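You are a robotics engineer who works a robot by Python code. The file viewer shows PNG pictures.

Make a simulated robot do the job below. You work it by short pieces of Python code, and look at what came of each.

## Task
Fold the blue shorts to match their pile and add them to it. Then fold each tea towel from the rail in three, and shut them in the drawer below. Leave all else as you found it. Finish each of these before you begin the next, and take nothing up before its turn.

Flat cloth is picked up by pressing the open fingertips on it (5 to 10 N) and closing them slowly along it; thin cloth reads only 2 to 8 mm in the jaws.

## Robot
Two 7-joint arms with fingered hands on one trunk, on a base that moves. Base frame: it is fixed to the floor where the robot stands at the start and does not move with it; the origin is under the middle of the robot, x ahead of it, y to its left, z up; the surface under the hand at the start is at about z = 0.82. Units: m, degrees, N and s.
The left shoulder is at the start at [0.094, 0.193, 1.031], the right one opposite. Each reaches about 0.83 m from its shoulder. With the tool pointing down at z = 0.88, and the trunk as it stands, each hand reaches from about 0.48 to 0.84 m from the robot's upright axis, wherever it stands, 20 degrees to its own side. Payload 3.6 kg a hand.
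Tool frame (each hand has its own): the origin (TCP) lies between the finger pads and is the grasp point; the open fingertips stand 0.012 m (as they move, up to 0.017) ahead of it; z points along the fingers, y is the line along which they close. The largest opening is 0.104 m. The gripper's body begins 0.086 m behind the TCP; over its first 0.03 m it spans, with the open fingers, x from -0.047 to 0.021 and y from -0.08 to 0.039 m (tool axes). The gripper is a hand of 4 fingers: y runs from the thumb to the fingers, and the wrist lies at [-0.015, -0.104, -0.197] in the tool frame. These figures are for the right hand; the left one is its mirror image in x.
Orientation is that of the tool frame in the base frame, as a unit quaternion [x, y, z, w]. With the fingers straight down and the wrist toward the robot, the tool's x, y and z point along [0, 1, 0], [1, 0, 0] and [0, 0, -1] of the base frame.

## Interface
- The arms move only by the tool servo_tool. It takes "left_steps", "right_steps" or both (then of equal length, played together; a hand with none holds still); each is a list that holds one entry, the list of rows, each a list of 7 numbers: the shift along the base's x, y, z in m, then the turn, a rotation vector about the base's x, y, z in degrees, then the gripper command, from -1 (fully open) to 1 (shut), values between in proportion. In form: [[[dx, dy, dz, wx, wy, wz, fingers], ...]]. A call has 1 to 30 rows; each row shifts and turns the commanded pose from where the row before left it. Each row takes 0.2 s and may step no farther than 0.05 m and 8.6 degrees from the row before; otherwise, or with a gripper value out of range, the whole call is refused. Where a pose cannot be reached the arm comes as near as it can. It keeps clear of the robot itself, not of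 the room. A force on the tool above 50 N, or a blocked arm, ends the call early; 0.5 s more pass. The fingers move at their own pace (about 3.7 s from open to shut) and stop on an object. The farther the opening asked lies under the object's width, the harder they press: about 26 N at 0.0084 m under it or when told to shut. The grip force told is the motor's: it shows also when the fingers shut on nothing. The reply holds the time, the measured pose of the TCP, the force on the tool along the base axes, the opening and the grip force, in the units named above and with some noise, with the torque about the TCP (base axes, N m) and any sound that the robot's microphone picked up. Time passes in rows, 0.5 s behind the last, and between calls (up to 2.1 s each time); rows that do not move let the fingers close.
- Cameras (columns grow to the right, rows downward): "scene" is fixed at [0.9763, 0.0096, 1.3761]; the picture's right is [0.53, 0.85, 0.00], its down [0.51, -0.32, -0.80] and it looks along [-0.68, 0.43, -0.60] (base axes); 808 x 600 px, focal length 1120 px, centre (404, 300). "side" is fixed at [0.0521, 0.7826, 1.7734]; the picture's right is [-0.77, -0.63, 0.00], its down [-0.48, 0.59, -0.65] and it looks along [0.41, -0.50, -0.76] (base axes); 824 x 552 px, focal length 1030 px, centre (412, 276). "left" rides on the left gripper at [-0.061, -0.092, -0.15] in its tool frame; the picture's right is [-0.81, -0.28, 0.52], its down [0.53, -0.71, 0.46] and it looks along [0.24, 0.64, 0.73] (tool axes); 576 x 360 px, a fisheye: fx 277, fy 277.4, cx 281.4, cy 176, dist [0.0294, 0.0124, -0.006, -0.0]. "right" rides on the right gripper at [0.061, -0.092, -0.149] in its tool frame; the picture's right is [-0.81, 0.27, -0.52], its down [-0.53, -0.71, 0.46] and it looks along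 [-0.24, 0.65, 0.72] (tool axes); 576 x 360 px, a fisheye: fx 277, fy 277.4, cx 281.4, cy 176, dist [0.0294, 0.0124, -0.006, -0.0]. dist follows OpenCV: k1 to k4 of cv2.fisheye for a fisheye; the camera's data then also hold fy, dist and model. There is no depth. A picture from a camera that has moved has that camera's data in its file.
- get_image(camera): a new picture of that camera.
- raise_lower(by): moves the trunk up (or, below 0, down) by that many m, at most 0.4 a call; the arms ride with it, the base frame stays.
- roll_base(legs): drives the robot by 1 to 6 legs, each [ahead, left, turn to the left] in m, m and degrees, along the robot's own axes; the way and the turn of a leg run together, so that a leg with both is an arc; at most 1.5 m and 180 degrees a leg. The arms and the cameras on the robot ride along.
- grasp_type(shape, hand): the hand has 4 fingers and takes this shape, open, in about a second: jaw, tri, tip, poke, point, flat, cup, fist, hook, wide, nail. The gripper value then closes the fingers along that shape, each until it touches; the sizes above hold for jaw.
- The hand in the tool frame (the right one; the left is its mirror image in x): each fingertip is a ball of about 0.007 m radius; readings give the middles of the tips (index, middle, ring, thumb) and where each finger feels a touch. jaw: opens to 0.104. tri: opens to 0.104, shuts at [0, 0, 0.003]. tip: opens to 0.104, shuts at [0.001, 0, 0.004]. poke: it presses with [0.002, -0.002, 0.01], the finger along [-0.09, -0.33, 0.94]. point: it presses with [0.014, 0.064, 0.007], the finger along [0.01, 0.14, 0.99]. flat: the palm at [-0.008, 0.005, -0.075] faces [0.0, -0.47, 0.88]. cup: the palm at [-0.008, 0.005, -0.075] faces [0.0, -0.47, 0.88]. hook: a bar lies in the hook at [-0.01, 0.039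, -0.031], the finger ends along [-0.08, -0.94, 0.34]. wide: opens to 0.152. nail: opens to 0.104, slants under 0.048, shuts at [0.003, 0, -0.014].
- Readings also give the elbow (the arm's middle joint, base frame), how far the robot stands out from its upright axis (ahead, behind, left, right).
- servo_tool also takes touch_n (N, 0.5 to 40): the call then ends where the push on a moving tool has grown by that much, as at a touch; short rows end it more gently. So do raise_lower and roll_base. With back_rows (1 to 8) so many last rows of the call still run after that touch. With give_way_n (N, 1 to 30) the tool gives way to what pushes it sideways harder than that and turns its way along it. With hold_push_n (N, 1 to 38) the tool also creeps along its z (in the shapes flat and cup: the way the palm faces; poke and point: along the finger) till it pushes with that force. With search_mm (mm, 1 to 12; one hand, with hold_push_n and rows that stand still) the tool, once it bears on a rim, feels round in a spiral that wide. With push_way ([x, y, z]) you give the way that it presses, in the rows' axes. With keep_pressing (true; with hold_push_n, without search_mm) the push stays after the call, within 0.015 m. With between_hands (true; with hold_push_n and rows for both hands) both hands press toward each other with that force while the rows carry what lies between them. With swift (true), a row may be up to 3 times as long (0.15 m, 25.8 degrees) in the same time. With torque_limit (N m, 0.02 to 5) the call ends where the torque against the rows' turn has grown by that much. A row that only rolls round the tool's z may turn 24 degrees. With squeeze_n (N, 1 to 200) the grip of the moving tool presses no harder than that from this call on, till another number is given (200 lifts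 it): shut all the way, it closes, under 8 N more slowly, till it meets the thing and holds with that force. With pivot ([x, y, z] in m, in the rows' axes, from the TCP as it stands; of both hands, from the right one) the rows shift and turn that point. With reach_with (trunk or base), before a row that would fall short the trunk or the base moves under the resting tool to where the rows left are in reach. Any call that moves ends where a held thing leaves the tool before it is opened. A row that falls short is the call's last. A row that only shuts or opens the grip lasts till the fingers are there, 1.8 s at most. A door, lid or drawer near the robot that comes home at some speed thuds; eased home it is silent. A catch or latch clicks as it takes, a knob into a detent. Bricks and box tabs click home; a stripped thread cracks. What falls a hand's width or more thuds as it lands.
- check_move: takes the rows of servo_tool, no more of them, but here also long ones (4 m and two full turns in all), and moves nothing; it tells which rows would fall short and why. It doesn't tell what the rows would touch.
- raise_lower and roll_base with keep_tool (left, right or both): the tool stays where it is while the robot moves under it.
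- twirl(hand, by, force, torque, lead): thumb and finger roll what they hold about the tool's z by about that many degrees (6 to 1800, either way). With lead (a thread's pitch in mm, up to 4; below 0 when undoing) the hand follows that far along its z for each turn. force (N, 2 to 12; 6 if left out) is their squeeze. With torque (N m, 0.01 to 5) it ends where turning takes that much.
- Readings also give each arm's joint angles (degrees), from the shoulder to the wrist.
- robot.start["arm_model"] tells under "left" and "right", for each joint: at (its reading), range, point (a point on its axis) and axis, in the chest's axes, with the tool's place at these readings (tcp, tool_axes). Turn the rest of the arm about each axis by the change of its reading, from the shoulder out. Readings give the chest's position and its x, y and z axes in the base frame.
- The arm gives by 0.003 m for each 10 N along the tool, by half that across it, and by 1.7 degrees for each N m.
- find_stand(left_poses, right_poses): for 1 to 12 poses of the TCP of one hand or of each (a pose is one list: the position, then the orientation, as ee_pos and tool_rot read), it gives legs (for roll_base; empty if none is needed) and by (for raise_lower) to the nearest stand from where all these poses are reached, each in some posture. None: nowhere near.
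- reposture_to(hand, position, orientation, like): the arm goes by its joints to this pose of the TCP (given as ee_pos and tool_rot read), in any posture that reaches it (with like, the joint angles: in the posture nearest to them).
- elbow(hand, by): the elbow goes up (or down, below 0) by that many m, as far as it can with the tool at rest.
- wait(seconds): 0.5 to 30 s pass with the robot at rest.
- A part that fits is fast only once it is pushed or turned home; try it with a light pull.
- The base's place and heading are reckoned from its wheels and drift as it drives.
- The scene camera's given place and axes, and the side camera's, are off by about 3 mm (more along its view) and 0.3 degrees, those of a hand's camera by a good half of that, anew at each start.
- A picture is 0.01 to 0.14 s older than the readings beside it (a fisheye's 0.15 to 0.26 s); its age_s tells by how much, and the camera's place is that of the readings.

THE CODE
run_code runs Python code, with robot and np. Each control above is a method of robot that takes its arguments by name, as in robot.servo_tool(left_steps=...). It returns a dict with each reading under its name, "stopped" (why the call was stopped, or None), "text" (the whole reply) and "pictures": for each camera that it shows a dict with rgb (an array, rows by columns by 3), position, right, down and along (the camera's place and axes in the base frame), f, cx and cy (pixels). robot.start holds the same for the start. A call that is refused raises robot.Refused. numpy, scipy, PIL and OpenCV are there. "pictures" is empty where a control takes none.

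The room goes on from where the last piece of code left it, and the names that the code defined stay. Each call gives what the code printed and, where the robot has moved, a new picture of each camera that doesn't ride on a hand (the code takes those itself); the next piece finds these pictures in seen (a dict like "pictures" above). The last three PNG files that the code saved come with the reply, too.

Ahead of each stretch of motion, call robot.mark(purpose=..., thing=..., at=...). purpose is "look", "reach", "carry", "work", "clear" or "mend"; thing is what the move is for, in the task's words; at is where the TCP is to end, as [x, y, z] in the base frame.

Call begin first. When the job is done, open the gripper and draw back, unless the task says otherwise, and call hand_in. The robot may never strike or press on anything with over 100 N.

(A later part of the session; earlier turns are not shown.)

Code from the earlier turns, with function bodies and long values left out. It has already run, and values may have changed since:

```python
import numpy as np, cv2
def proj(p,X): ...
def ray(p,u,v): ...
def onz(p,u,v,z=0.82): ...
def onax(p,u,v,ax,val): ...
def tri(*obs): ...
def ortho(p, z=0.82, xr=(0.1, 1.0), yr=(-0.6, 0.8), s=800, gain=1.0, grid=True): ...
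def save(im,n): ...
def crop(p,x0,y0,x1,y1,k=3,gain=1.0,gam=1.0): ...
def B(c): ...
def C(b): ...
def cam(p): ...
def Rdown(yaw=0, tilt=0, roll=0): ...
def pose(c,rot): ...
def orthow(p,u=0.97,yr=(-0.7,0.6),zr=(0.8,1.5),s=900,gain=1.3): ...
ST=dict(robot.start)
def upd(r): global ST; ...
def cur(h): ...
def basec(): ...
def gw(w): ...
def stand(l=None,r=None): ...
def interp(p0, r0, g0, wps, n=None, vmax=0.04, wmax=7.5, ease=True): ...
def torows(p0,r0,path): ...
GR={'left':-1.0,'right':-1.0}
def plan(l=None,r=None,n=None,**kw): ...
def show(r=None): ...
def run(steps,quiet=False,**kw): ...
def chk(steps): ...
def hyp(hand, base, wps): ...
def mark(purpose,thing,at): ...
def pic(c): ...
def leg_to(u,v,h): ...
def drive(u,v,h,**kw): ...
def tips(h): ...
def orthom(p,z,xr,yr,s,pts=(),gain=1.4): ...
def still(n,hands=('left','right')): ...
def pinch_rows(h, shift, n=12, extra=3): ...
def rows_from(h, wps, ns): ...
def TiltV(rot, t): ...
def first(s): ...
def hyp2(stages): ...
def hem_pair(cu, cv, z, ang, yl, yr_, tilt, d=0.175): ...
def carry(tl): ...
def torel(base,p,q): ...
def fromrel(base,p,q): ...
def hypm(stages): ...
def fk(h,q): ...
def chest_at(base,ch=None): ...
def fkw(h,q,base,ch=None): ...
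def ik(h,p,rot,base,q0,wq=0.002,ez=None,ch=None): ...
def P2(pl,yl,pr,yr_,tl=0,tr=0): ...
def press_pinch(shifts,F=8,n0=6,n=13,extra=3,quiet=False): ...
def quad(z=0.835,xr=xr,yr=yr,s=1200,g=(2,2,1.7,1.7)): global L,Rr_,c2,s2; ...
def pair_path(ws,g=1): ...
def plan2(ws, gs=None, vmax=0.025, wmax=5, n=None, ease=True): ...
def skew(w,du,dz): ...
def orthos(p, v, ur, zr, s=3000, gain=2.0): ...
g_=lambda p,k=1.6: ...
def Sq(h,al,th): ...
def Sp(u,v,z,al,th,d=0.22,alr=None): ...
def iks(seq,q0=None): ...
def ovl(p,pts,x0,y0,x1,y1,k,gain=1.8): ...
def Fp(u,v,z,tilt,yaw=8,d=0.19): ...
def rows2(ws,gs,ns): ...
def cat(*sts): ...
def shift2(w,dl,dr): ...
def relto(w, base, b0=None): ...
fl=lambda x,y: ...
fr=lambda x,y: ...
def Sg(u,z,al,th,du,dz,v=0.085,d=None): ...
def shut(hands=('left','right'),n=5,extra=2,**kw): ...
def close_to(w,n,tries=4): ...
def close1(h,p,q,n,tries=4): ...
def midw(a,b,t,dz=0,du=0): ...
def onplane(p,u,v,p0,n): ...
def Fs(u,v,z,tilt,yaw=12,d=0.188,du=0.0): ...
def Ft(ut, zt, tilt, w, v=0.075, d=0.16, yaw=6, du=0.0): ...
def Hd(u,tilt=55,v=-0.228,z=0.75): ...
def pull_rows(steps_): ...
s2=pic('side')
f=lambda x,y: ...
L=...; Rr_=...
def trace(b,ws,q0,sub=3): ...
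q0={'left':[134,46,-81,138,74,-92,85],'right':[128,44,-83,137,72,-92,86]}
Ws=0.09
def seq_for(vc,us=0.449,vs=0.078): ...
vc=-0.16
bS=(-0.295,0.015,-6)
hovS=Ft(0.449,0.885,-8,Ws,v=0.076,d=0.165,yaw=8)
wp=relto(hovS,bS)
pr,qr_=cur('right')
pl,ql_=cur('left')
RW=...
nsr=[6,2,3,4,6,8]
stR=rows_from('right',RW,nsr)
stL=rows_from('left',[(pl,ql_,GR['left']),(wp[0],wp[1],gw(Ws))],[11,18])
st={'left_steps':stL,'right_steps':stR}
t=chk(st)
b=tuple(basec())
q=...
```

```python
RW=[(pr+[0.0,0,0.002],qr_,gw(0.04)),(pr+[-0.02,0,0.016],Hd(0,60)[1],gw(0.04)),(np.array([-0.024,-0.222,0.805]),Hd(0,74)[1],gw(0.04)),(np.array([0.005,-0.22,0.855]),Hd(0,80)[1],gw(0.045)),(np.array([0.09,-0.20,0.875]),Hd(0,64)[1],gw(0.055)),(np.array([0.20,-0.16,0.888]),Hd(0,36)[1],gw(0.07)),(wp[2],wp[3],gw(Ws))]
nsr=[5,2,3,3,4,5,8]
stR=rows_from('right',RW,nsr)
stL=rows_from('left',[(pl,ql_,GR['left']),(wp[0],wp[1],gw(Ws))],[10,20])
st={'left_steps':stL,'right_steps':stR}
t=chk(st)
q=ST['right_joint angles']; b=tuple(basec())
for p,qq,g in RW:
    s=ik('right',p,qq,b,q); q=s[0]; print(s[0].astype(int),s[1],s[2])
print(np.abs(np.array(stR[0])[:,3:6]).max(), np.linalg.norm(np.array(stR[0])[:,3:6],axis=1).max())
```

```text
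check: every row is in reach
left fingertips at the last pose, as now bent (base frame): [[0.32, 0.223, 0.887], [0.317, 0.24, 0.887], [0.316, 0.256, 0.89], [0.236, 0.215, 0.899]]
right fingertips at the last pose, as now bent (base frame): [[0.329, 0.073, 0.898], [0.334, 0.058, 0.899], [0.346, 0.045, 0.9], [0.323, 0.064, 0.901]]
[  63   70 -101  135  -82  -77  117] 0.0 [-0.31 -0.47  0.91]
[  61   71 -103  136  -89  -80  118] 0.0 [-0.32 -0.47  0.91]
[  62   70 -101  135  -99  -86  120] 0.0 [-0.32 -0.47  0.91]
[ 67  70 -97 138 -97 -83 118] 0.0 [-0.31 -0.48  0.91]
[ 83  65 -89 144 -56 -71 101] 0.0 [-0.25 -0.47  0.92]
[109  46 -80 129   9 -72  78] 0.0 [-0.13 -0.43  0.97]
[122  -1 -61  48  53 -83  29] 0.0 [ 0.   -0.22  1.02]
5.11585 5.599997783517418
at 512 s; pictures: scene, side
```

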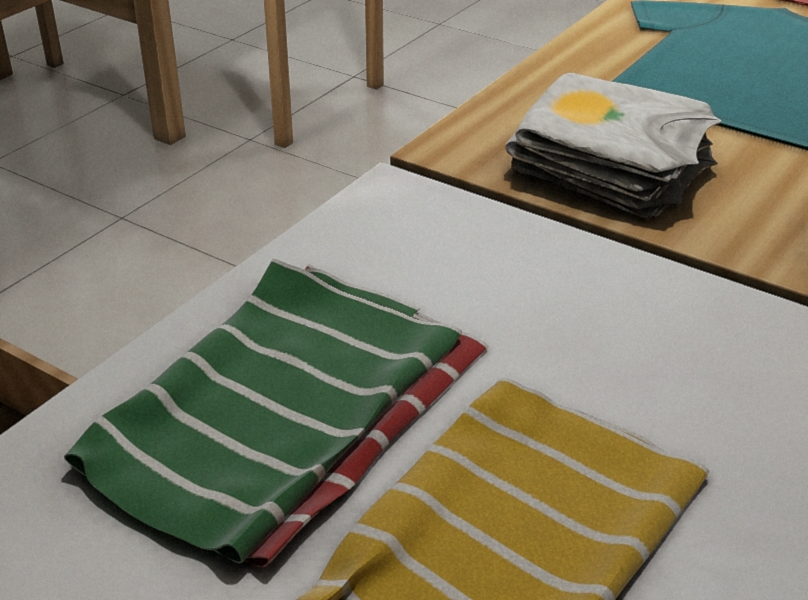

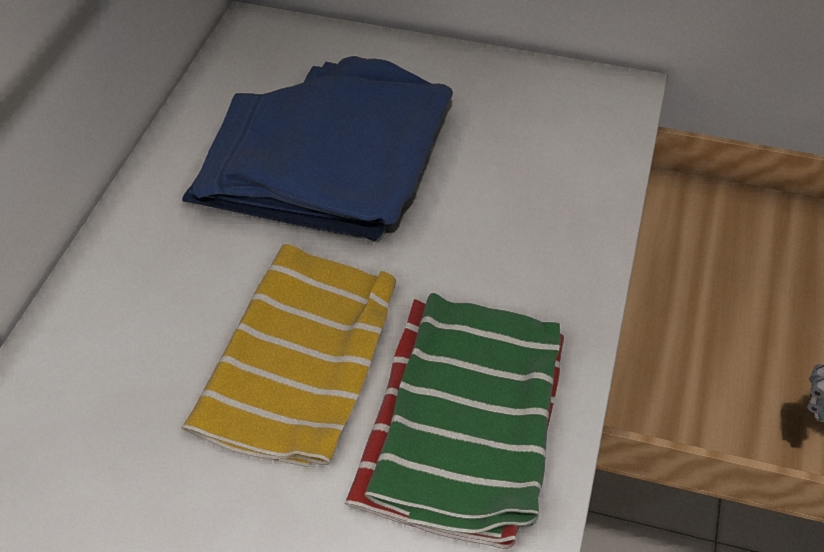

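```python
mark('reach','tea towels',hovS[0])
r=run(st)
if not r['stopped']:
    r=drive(*bS)
    save(quad(0.835,(0.25,0.62),(-0.15,0.27),1700,g=(2,2,1.5,1.5)),'a.png')
    print(tips('left').round(3),tips('right').round(3))
```

```text
left joints allow a turn about the tool's z of [60.0, -80.0]
   right joints allow a turn about the tool's z of [40.0, -40.0]
left [0.3447 0.0905 0.8963] y [ 0.96 -0.25 -0.14] z [-0.14  0.01 -0.99] F [-0.1 -0.1 -0.4] w 0.089 gf 0.0 q [129.8, 40.2, -82.3, 74.8, 75.4, -75.4, 33.6] elb [0.06 0.32 1.05]
right [ 0.3248 -0.0729  0.9017] y [ 0.99  0.03 -0.14] z [-0.14  0.02 -0.99] F [ 1.1 -0.  -0.5] w 0.0912 gf 0.1 q [127.2, 1.8, -72.8, 49.5, 64.9, -78.3, 32.7] elb [ 0.   -0.23  1.05]
base [ -0.36    0.024 -12.4  ] chest [-0.283  0.01   1.046] t 521.7
left [0.396  0.1631 0.8967] y [ 0.98 -0.13 -0.14] z [-0.14 -0.   -0.99] F [-0.3 -0.1 -0.6] w 0.089 gf 0.1 q [129.8, 40.3, -82.3, 75.0, 75.2, -75.3, 33.8] elb [0.09 0.35 1.05]
right [ 0.3957 -0.0015  0.9014] y [ 0.98  0.15 -0.13] z [-0.13  0.   -0.99] F [ 0.8  0.4 -0.7] w 0.0912 gf 0.0 q [127.1, 2.0, -72.9, 50.0, 64.6, -78.2, 33.2] elb [ 0.09 -0.2   1.05]
base [-0.29   0.019 -5.5  ] chest [-0.218  0.011  1.046] t 523.1
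[[0.445 0.15  0.885]
 [0.448 0.167 0.885]
 [0.451 0.182 0.889]
 [0.344 0.171 0.901]] [[ 0.446  0.012  0.89 ]
 [ 0.448 -0.004  0.891]
 [ 0.452 -0.022  0.894]
 [ 0.343 -0.01   0.905]]
at 523 s; pictures: scene, side, a.png
```

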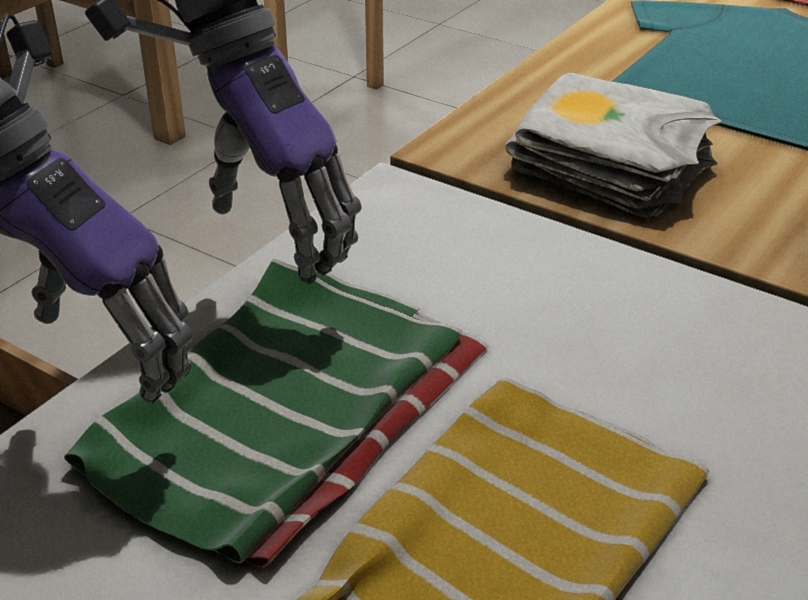

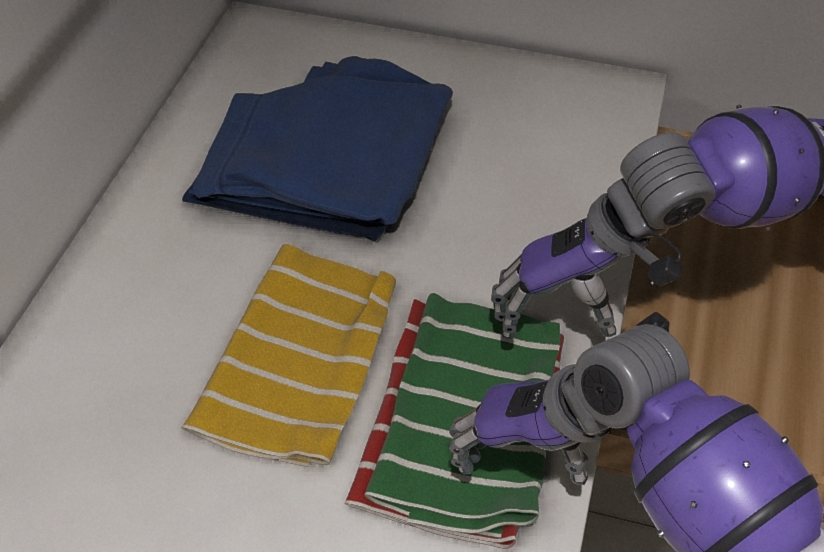

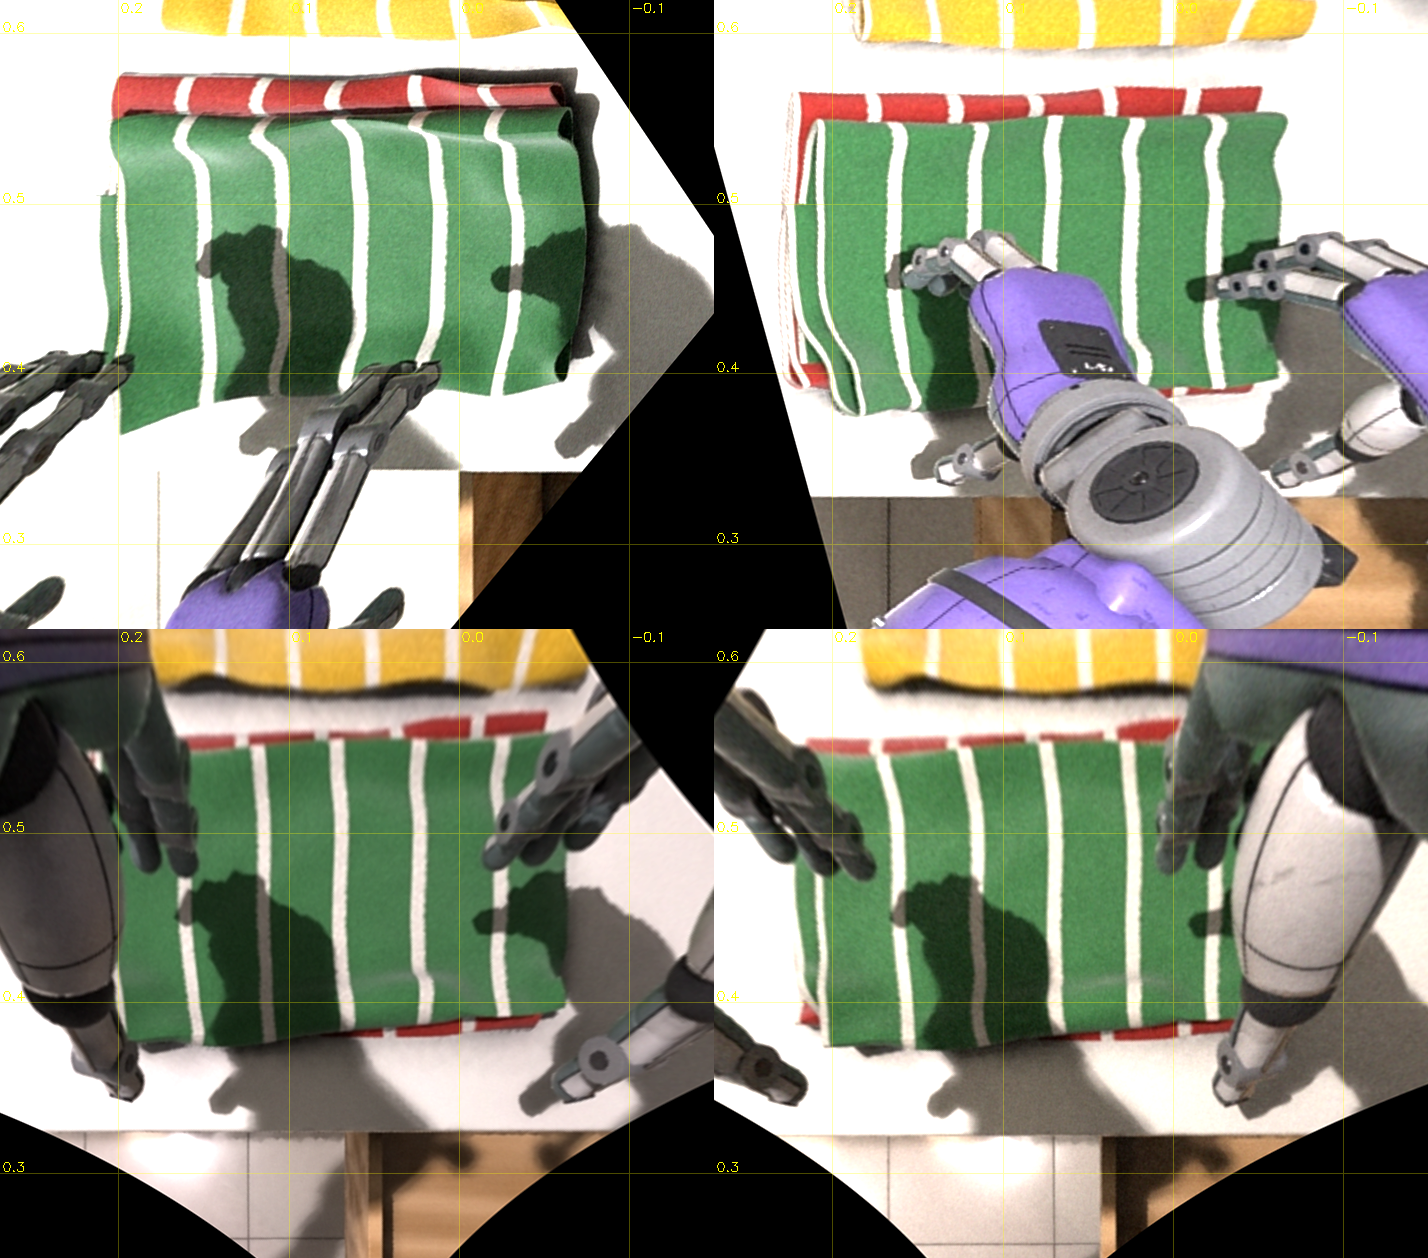

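```python
s0=Ft(0.447,0.841,-8,Ws,v=0.076,d=0.165,yaw=8)
r=run(plan2([s0],[gw(Ws)],vmax=0.015),quiet=True); print(r['stopped'],C(ST['left_force']).round(1),C(ST['right_force']).round(1))
def slide_rows(deltas,n0=0):
    rows=[[0,0,0,0,0,0,gw(Ws)]]*n0+[B(np.array([d[0],d[1],0])).round(5).tolist()+[0,0,0,gw(Ws)] for d in deltas]
    return {'left_steps':[rows],'right_steps':[rows]}
mark('carry','tea towels',[0.29,-0.08,0.845])
r=run(slide_rows([(-0.001,-0.004),(-0.001,-0.008)]+[(-0.002,-0.012)]*7+[(-0.001,-0.006)],n0=6),hold_push_n=4)
print(tips('left').round(3),tips('right').round(3))
```

```text
None [-0.4 -0.1 -0.5] [ 1.1  0.5 -0.7]
   left joints allow a turn about the tool's z of [80.0, -80.0]
   right joints allow a turn about the tool's z of [70.0, -60.0]
left [0.3785 0.0573 0.8438] y [ 0.98 -0.14 -0.13] z [-0.13 -0.   -0.99] F [0.1 1.6 3.8] w 0.0898 gf 0.0 q [123.7, 29.8, -82.6, 78.7, 65.8, -74.7, 48.4] elb [0.11 0.3  1.03]
right [ 0.3778 -0.1073  0.8433] y [ 0.98  0.14 -0.13] z [-0.13  0.   -0.99] F [1.2 1.5 3. ] w 0.091 gf 0.0 q [117.5, 21.1, -70.7, 69.5, 62.0, -76.3, 32.5] elb [ 0.07 -0.3   1.  ]
base [-0.289  0.019 -5.5  ] chest [-0.218  0.011  1.046] t 528.8
[[0.427 0.044 0.833]
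 [0.431 0.061 0.833]
 [0.434 0.076 0.836]
 [0.327 0.066 0.848]] [[ 0.428 -0.094  0.832]
 [ 0.43  -0.11   0.833]
 [ 0.434 -0.128  0.836]
 [ 0.325 -0.115  0.847]]
at 529 s; pictures: scene, side
```

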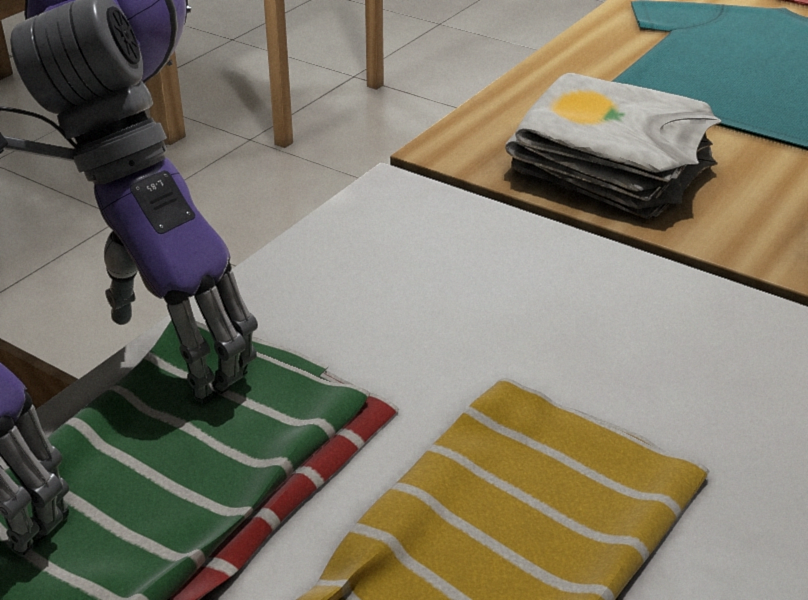

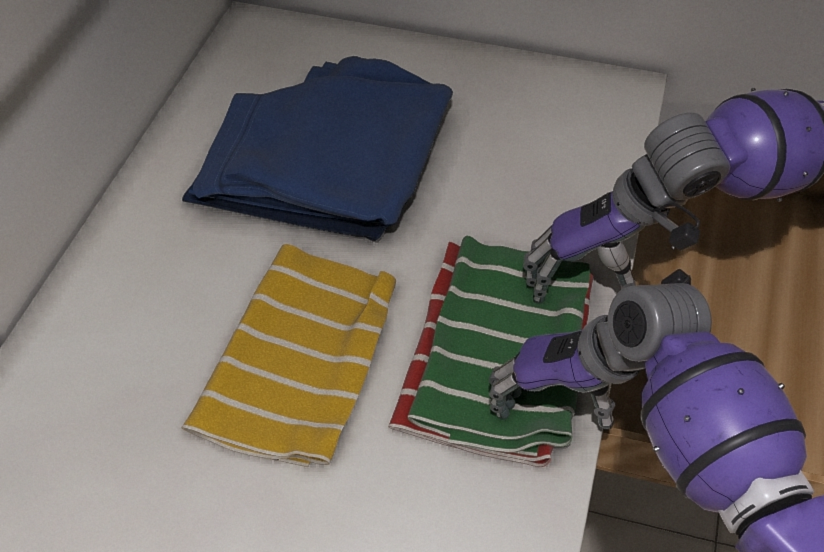

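```python
from scipy.interpolate import PchipInterpolator as PC
def curve(pts,n):
    pts=np.array(pts,float); t=np.r_[0,np.cumsum(np.linalg.norm(np.diff(pts,axis=0),axis=1))]
    x=np.linspace(0,1,n+1); a=2.5/n; vel=np.clip(np.minimum(x,1-x)/a,0.2,1); s=np.r_[0,np.cumsum((vel[1:]+vel[:-1])/2)]; s=s/s[-1]*t[-1]
    return np.diff(PC(t,pts)(s),axis=0)
dl=curve([(0,0),(-0.018,-0.07),(-0.05,-0.122),(-0.091,-0.135)],19)
print(dl.sum(0),np.linalg.norm(dl,axis=1).max())
mark('carry','tea towels',[0.29,-0.078,0.845])
r=run(slide_rows(dl),hold_push_n=4)
print(tips('left').round(3),tips('right').round(3))
save(quad(0.83,(0.2,0.55),(-0.36,0.06),1700,g=(2,2,1.5,1.5)),'a.png')
save(np.vstack([crop(L,0,0,576,360,2,1.5),crop(Rr_,0,0,576,360,2,1.5)]),'b.png')
```

```text
[-0.091 -0.135] 0.011585164288476911
   left joints allow a turn about the tool's z of [110.0, -80.0]
   right joints allow a turn about the tool's z of [140.0, -100.0]
left [ 0.2878 -0.0783  0.8438] y [ 0.98 -0.14 -0.14] z [-0.14 -0.   -0.99] F [ 0.7 -0.3  1.7] w 0.0888 gf 0.0 q [122.7, 15.5, -82.0, 88.8, 59.4, -85.9, 70.1] elb [0.13 0.23 1.02]
right [ 0.2868 -0.2433  0.8435] y [ 0.98  0.14 -0.13] z [-0.13  0.   -0.99] F [2.1 0.8 2.2] w 0.091 gf 0.1 q [109.7, 49.3, -63.5, 96.5, 67.2, -78.7, 29.9] elb [-0.02 -0.42  0.98]
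base [-0.289  0.019 -5.5  ] chest [-0.218  0.011  1.046] t 533.1
[[ 0.337 -0.092  0.833]
 [ 0.34  -0.075  0.832]
 [ 0.343 -0.06   0.836]
 [ 0.236 -0.07   0.848]] [[ 0.337 -0.23   0.832]
 [ 0.339 -0.246  0.833]
 [ 0.343 -0.264  0.836]
 [ 0.234 -0.251  0.847]]
at 534 s; pictures: scene, side, a.png, b.png
```

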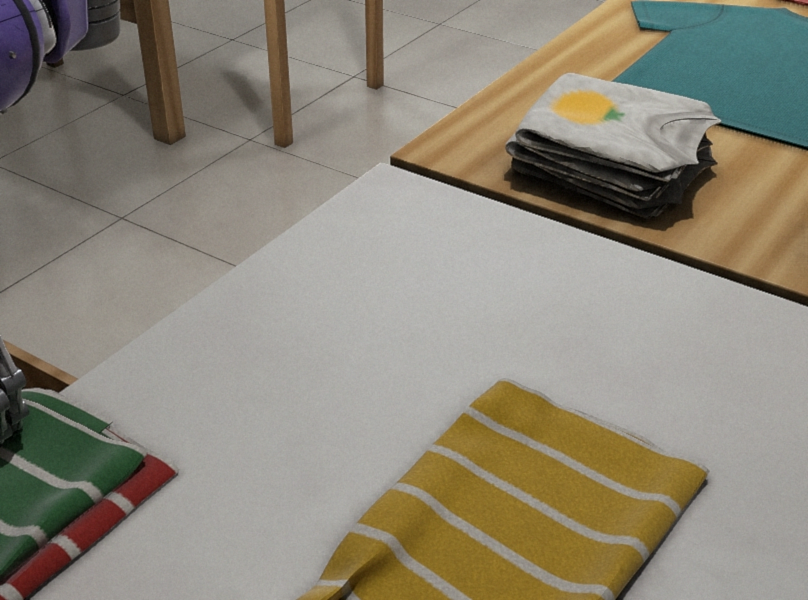

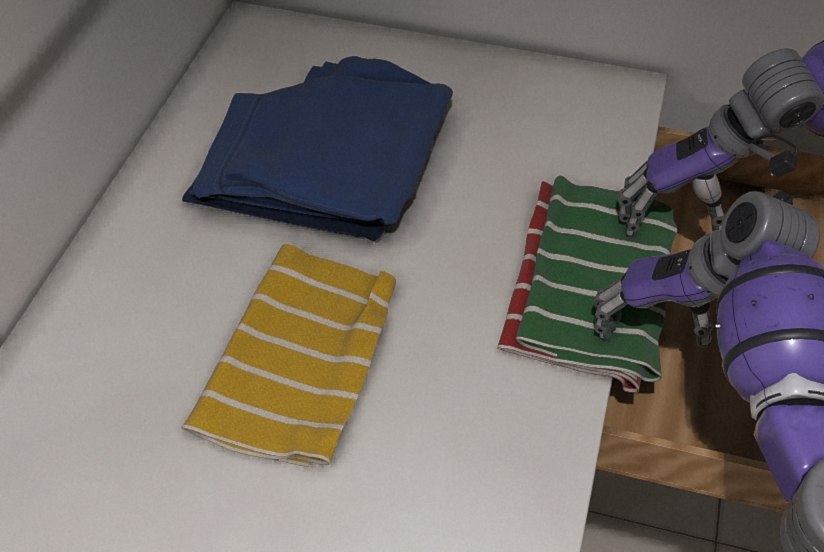

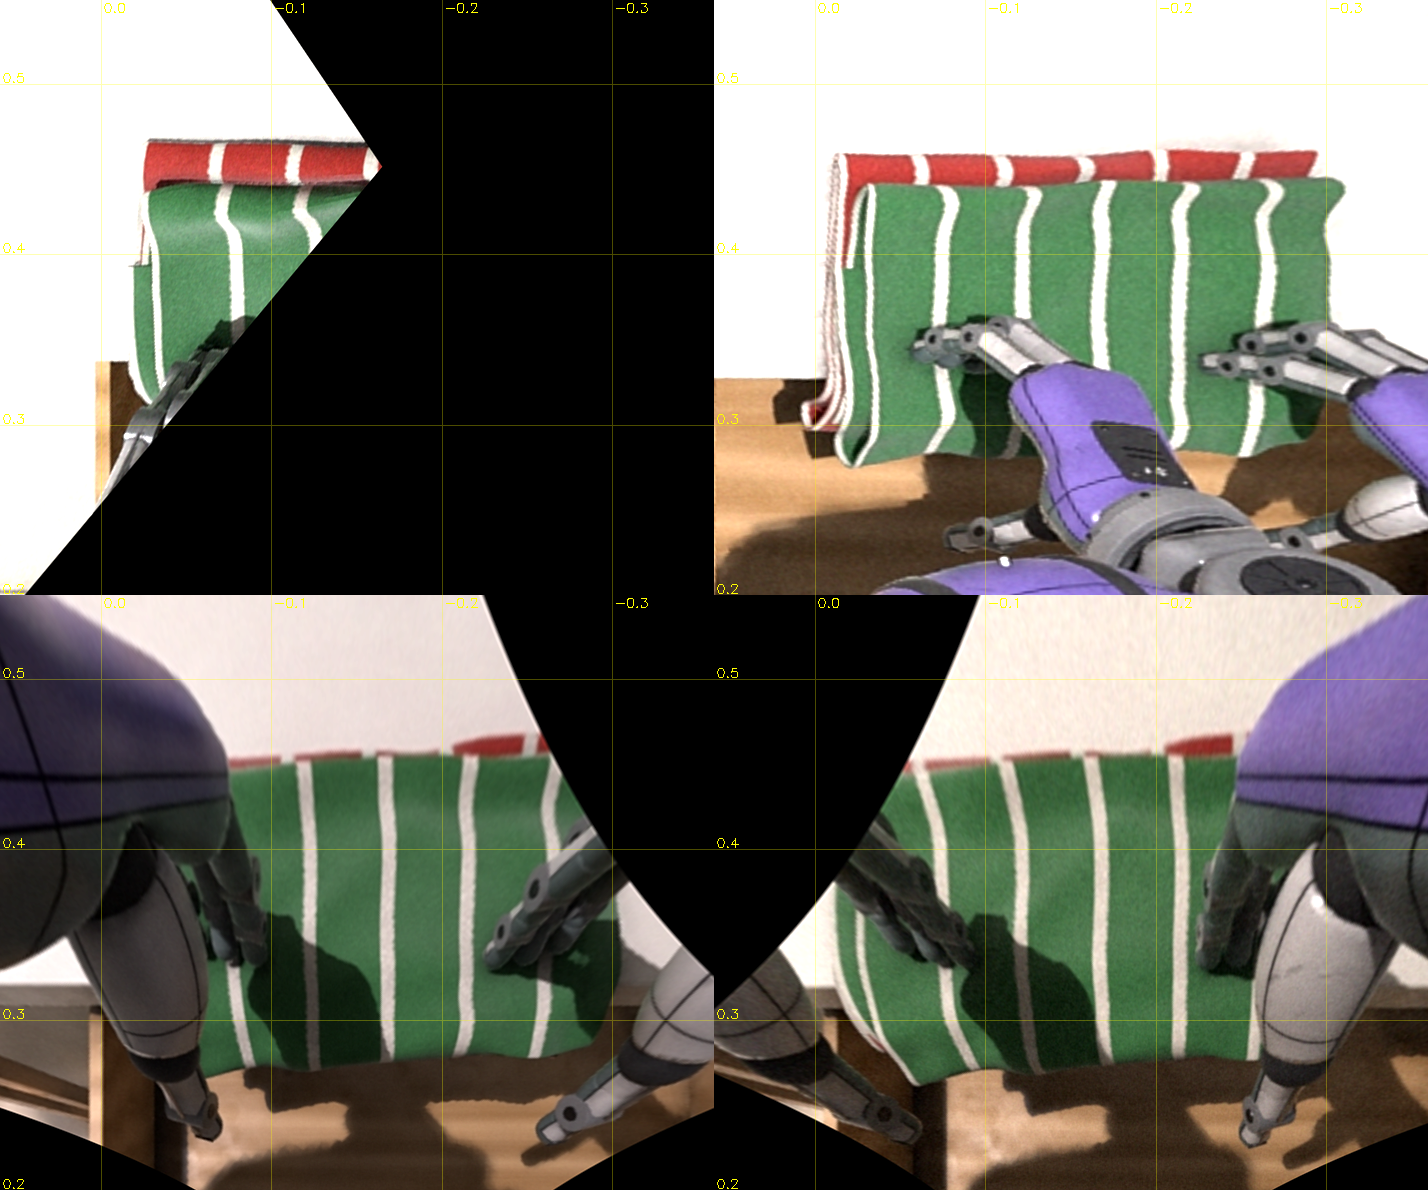

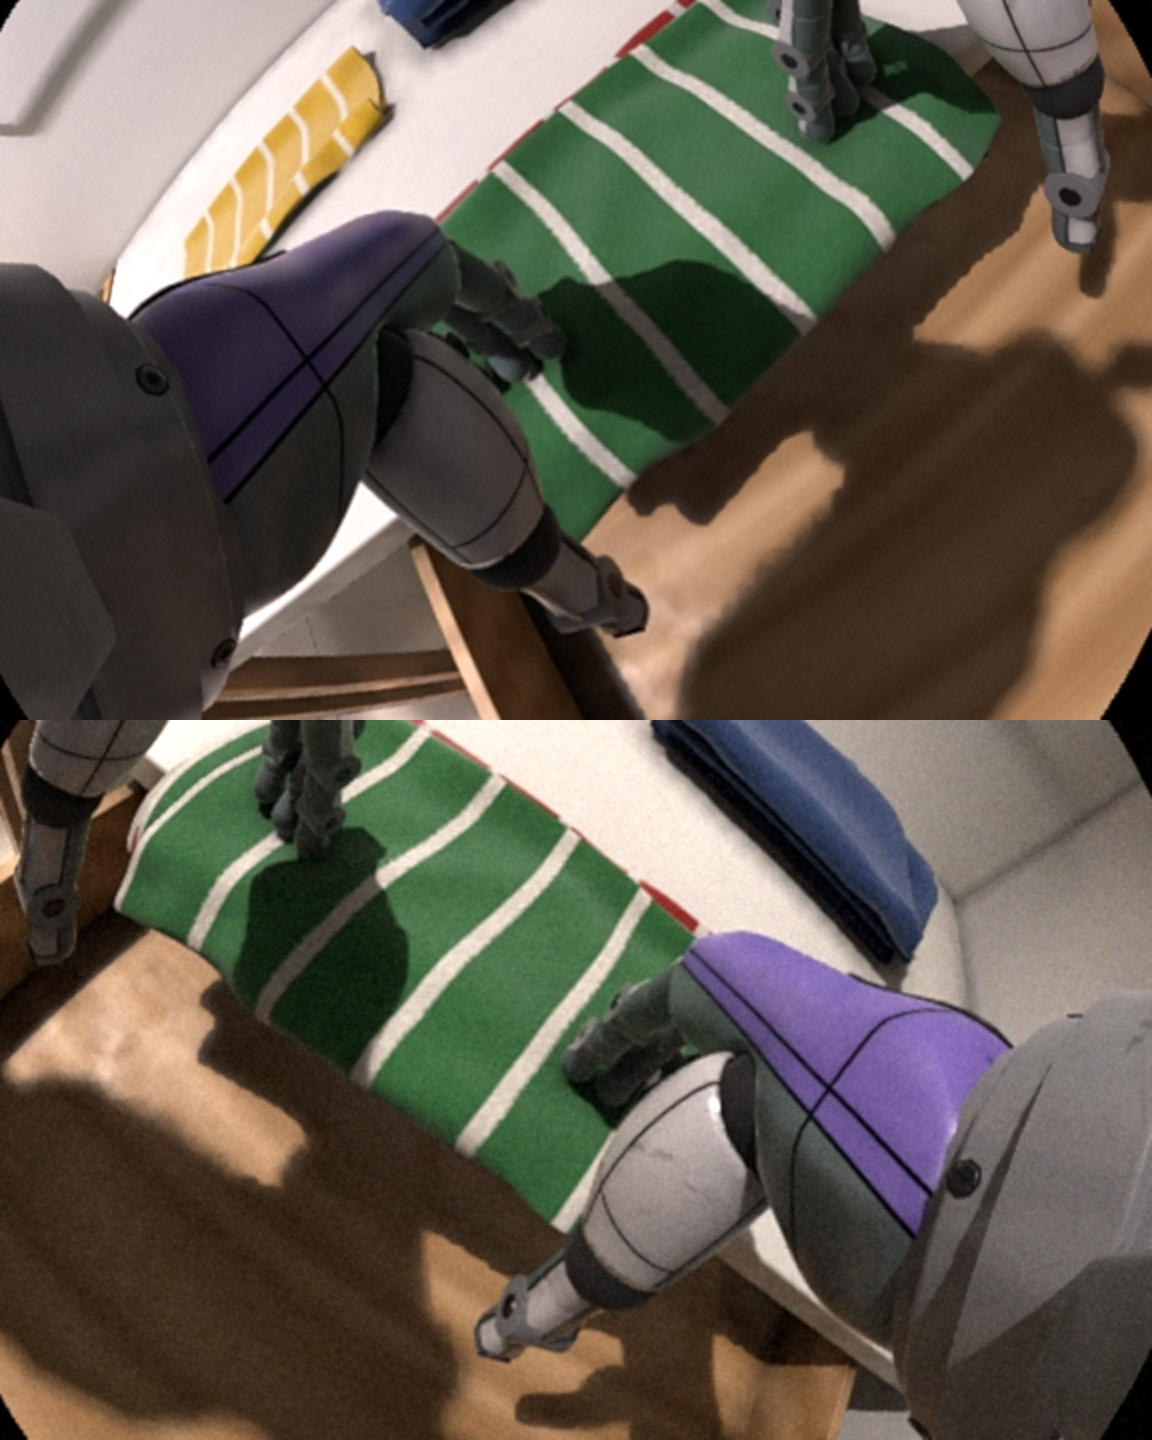

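```python
save(crop(s2,560,330,680,410,9,1.5),'a.png')
vc=-0.161; Wf=0.10
def Fi(ut,zt,tilt,w,v=vc,d=0.165,yaw=8):
    # pose pair placed by the point between index and middle fingertip; the hand turns about the v axis
    P=Fp(0,v,0,tilt,yaw,d); out=[]
    for (p,q),s in zip(((P[0],P[1]),(P[2],P[3])),(1,-1)):
        o=q.apply([s*0.0025,w/2+0.007,0.0035])
        out+=[np.array([ut-o[0],p[1],zt-o[2]]),q]
    return tuple(out)
ws=[Fi(0.3385,0.8345,t,w) for t,w in zip(np.linspace(-8,52,13)[1:],np.linspace(0.09,Wf,13)[1:])]
iks([(tuple(basec().round(3).tolist()),[ws[-1]])])
st=rows2(ws,[gw(w) for w in np.linspace(0.09,Wf,13)[1:]],[1]*12)
t=chk(st)
print(ws[-1][0],ws[-1][0]+ws[-1][1].apply([0.015,-0.104,-0.197]))
```

```text
(-0.289, 0.019, -5.5) [ 0.3  -0.16  0.79] [114, 12, -114, 105, -15, -99, 106] e0.0 el[0.13 0.21 0.95] | [38, 28, -8, 116, 7, -24, 15] e0.0 el[-0.19 -0.33  0.75]
check: every row is in reach
left fingertips at the last pose, as now bent (base frame): [[0.343, 0.052, 0.828], [0.338, 0.068, 0.83], [0.33, 0.082, 0.834], [0.276, 0.045, 0.748]]
right fingertips at the last pose, as now bent (base frame): [[0.4, -0.075, 0.828], [0.408, -0.089, 0.829], [0.414, -0.105, 0.835], [0.35, -0.12, 0.747]]
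[ 0.30077657 -0.0785      0.79190115] [ 0.08341803 -0.04917198  0.83367596]
at 534 s; pictures: scene, side, a.png
```

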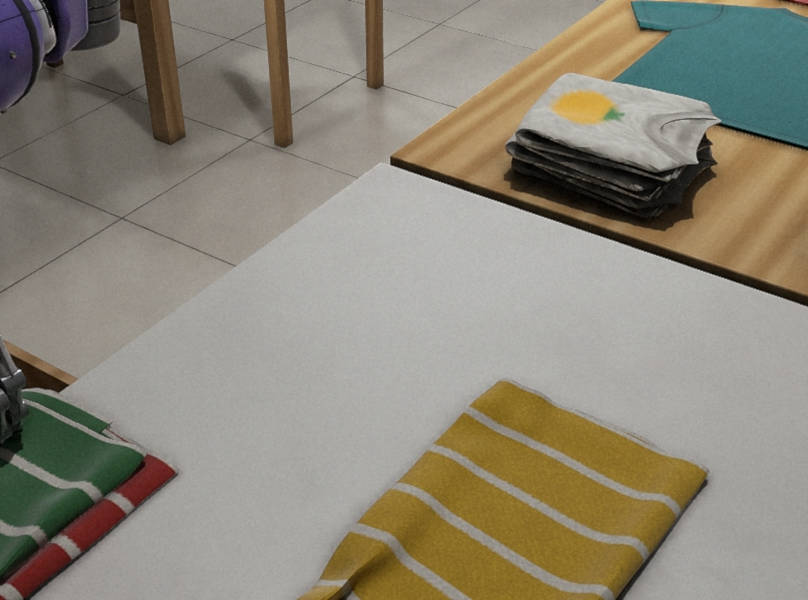

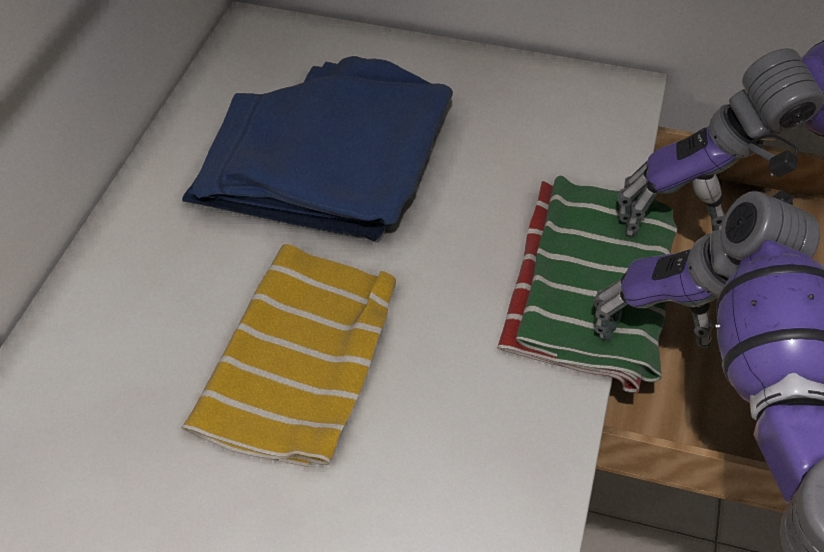

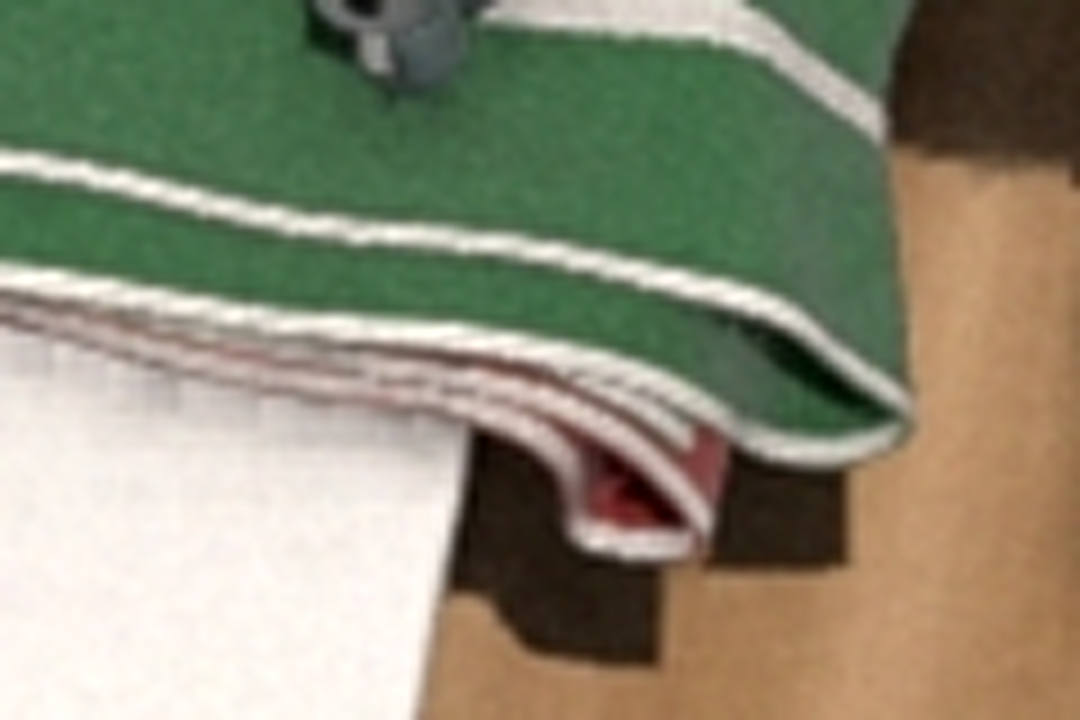

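```python
ts=np.linspace(-8,50,13)[1:]; wsz=np.linspace(0.09,0.085,13)[1:]; us=np.interp(ts,[-8,20,50],[0.3385,0.333,0.333])
ws=[Fi(u,0.834,t,w) for u,t,w in zip(us,ts,wsz)]
def Th(ut,zt,tilt,w,v=vc,d=0.165,yaw=8):
    # pose pair placed by the thumb tip
    P=Fp(0,v,0,tilt,yaw,d); out=[]
    for (p,q) in ((P[0],P[1]),(P[2],P[3])):
        o=q.apply([0,-w/2-0.0075,0.0025])
        out+=[np.array([ut-o[0],p[1],zt-o[2]]),q]
    return tuple(out)
qn={h:ST[h+'_joint angles'] for h in('left','right')}
o=trace(tuple(basec()),ws[::2]+[ws[-1],Th(0.312,0.772,50,0.085),Th(0.311,0.816,50,0.01),Fp(0.21,vc,0.785,35,8,0.165),Fp(0.175,vc,0.735,25,8,0.165)],qn,1)
np.set_printoptions(suppress=True,linewidth=200)
print(o['left'].round(2)); print(o['right'].round(2))
```

```text
[[ 123.     16.    -83.     95.     54.    -87.     75.      0.      0.13    0.23    1.02]
 [ 121.     18.    -87.    102.     43.    -87.     82.      0.      0.13    0.24    1.01]
 [ 120.     18.    -92.    108.     30.    -89.     88.      0.      0.13    0.24    1.  ]
 [ 118.     17.    -97.    111.     17.    -91.     94.      0.      0.13    0.24    0.98]
 [ 117.     16.   -103.    111.      4.    -94.     98.      0.      0.13    0.23    0.97]
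 [ 115.     14.   -109.    109.     -8.    -97.    102.      0.      0.13    0.22    0.96]
 [ 114.     13.   -112.    107.    -13.    -99.    104.      0.      0.13    0.22    0.95]
 [ 116.     14.   -110.    101.    -11.    -91.    104.      0.      0.13    0.22    0.97]
 [ 117.     14.   -109.    107.    -10.    -96.    102.      0.      0.13    0.22    0.97]
 [ 111.     12.   -106.    121.     -0.   -109.    101.      0.      0.12    0.21    0.94]
 [ 106.     12.   -106.    121.      4.   -107.    103.      0.      0.11    0.21    0.91]]
[[108.    53.   -63.   103.    64.   -75.    33.     0.    -0.04  -0.43   0.98]
 [102.    58.   -63.   111.    54.   -66.    39.     0.    -0.06  -0.45   0.97]
 [ 96.    62.   -62.   118.    41.   -57.    46.     0.    -0.09  -0.46   0.96]
 [ 87.    64.   -60.   121.    23.   -50.    56.     0.    -0.11  -0.46   0.94]
 [ 77.    64.   -56.   122.     3.   -44.    66.     0.    -0.13  -0.46   0.92]
 [ 65.    61.   -50.   120.   -20.   -39.    77.     0.    -0.14  -0.45   0.89]
 [ 60.    59.   -46.   118.   -31.   -37.    83.     0.    -0.15  -0.44   0.87]
 [ 69.    55.   -49.   110.   -25.   -34.    78.     0.    -0.12  -0.43   0.87]
 [ 67.    59.   -49.   117.   -23.   -37.    78.     0.    -0.13  -0.45   0.89]
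 [ 61.    74.   -53.   135.   -11.   -47.    79.     0.    -0.18  -0.48   0.94]
 [ 60.    76.   -56.   135.    -5.   -47.    76.     0.    -0.19  -0.48   0.94]]
at 534 s; pictures: none, as the robot has not moved
```

```python
mark('reach','tea towels',ws[-1][0])
r=upd(robot.elbow(hand='right',by=0.07)); show(r)
st=rows2(ws,[gw(w) for w in wsz],[1]*12)
t=chk(st)
if t.startswith('every'):
    r=run(st)
    print(tips('left').round(3),tips('right').round(3))
    L,Rr_=pic('left'),pic('right'); s2=pic('side')
    save(np.vstack([crop(L,0,0,576,360,2,1.7),crop(Rr_,0,0,576,360,2,1.7)]),'b.png')
    save(crop(s2,560,150,824,420,4,1.5),'a.png')
```

```text
left [ 0.2877 -0.0784  0.8438] y [ 0.98 -0.14 -0.14] z [-0.14 -0.   -0.99] F [ 0.1 -0.3  0.9] w 0.0886 gf 0.0 q [123.1, 15.5, -81.8, 88.9, 59.6, -86.2, 70.0] elb [0.13 0.23 1.02]
right [ 0.2868 -0.2437  0.8433] y [ 0.98  0.14 -0.13] z [-0.14  0.   -0.99] F [1.9 0.3 1.9] w 0.0907 gf 0.1 q [131.1, 52.2, -92.9, 96.7, 77.8, -65.2, 34.6] elb [-0.03 -0.43  1.05]
base [-0.289  0.019 -5.5  ] chest [-0.217  0.011  1.043] t 535.0
check: every row is in reach
left fingertips at the last pose, as now bent (base frame): [[0.342, 0.052, 0.833], [0.336, 0.068, 0.836], [0.329, 0.082, 0.84], [0.273, 0.044, 0.756]]
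right fingertips at the last pose, as now bent (base frame): [[0.399, -0.075, 0.833], [0.407, -0.089, 0.835], [0.413, -0.105, 0.84], [0.346, -0.121, 0.755]]
   left joints allow a turn about the tool's z of [110.0, -100.0]
   right joints allow a turn about the tool's z of [130.0, -290.0]
left [ 0.2984 -0.0793  0.7985] y [ 0.63 -0.14  0.76] z [ 0.77 -0.   -0.64] F [-0.6 -0.5  1.2] w 0.0835 gf 0.1 q [113.9, 13.0, -112.8, 105.6, -13.4, -97.6, 105.3] elb [0.12 0.22 0.96]
right [ 0.2988 -0.2432  0.7978] y [0.64 0.14 0.76] z [ 0.77 -0.   -0.64] F [ 1.8 -0.3 -0.3] w 0.0864 gf 0.1 q [89.9, 64.2, -83.8, 116.2, -38.1, -45.7, 103.8] elb [-0.11 -0.46  0.94]
base [-0.289  0.019 -5.5  ] chest [-0.218  0.011  1.046] t 538.1
[[ 0.332 -0.093  0.833]
 [ 0.334 -0.075  0.835]
 [ 0.334 -0.06   0.841]
 [ 0.27  -0.073  0.759]] [[ 0.333 -0.23   0.833]
 [ 0.335 -0.248  0.835]
 [ 0.334 -0.264  0.839]
 [ 0.269 -0.25   0.757]]
at 539 s; pictures: scene, side, b.png, a.png
```

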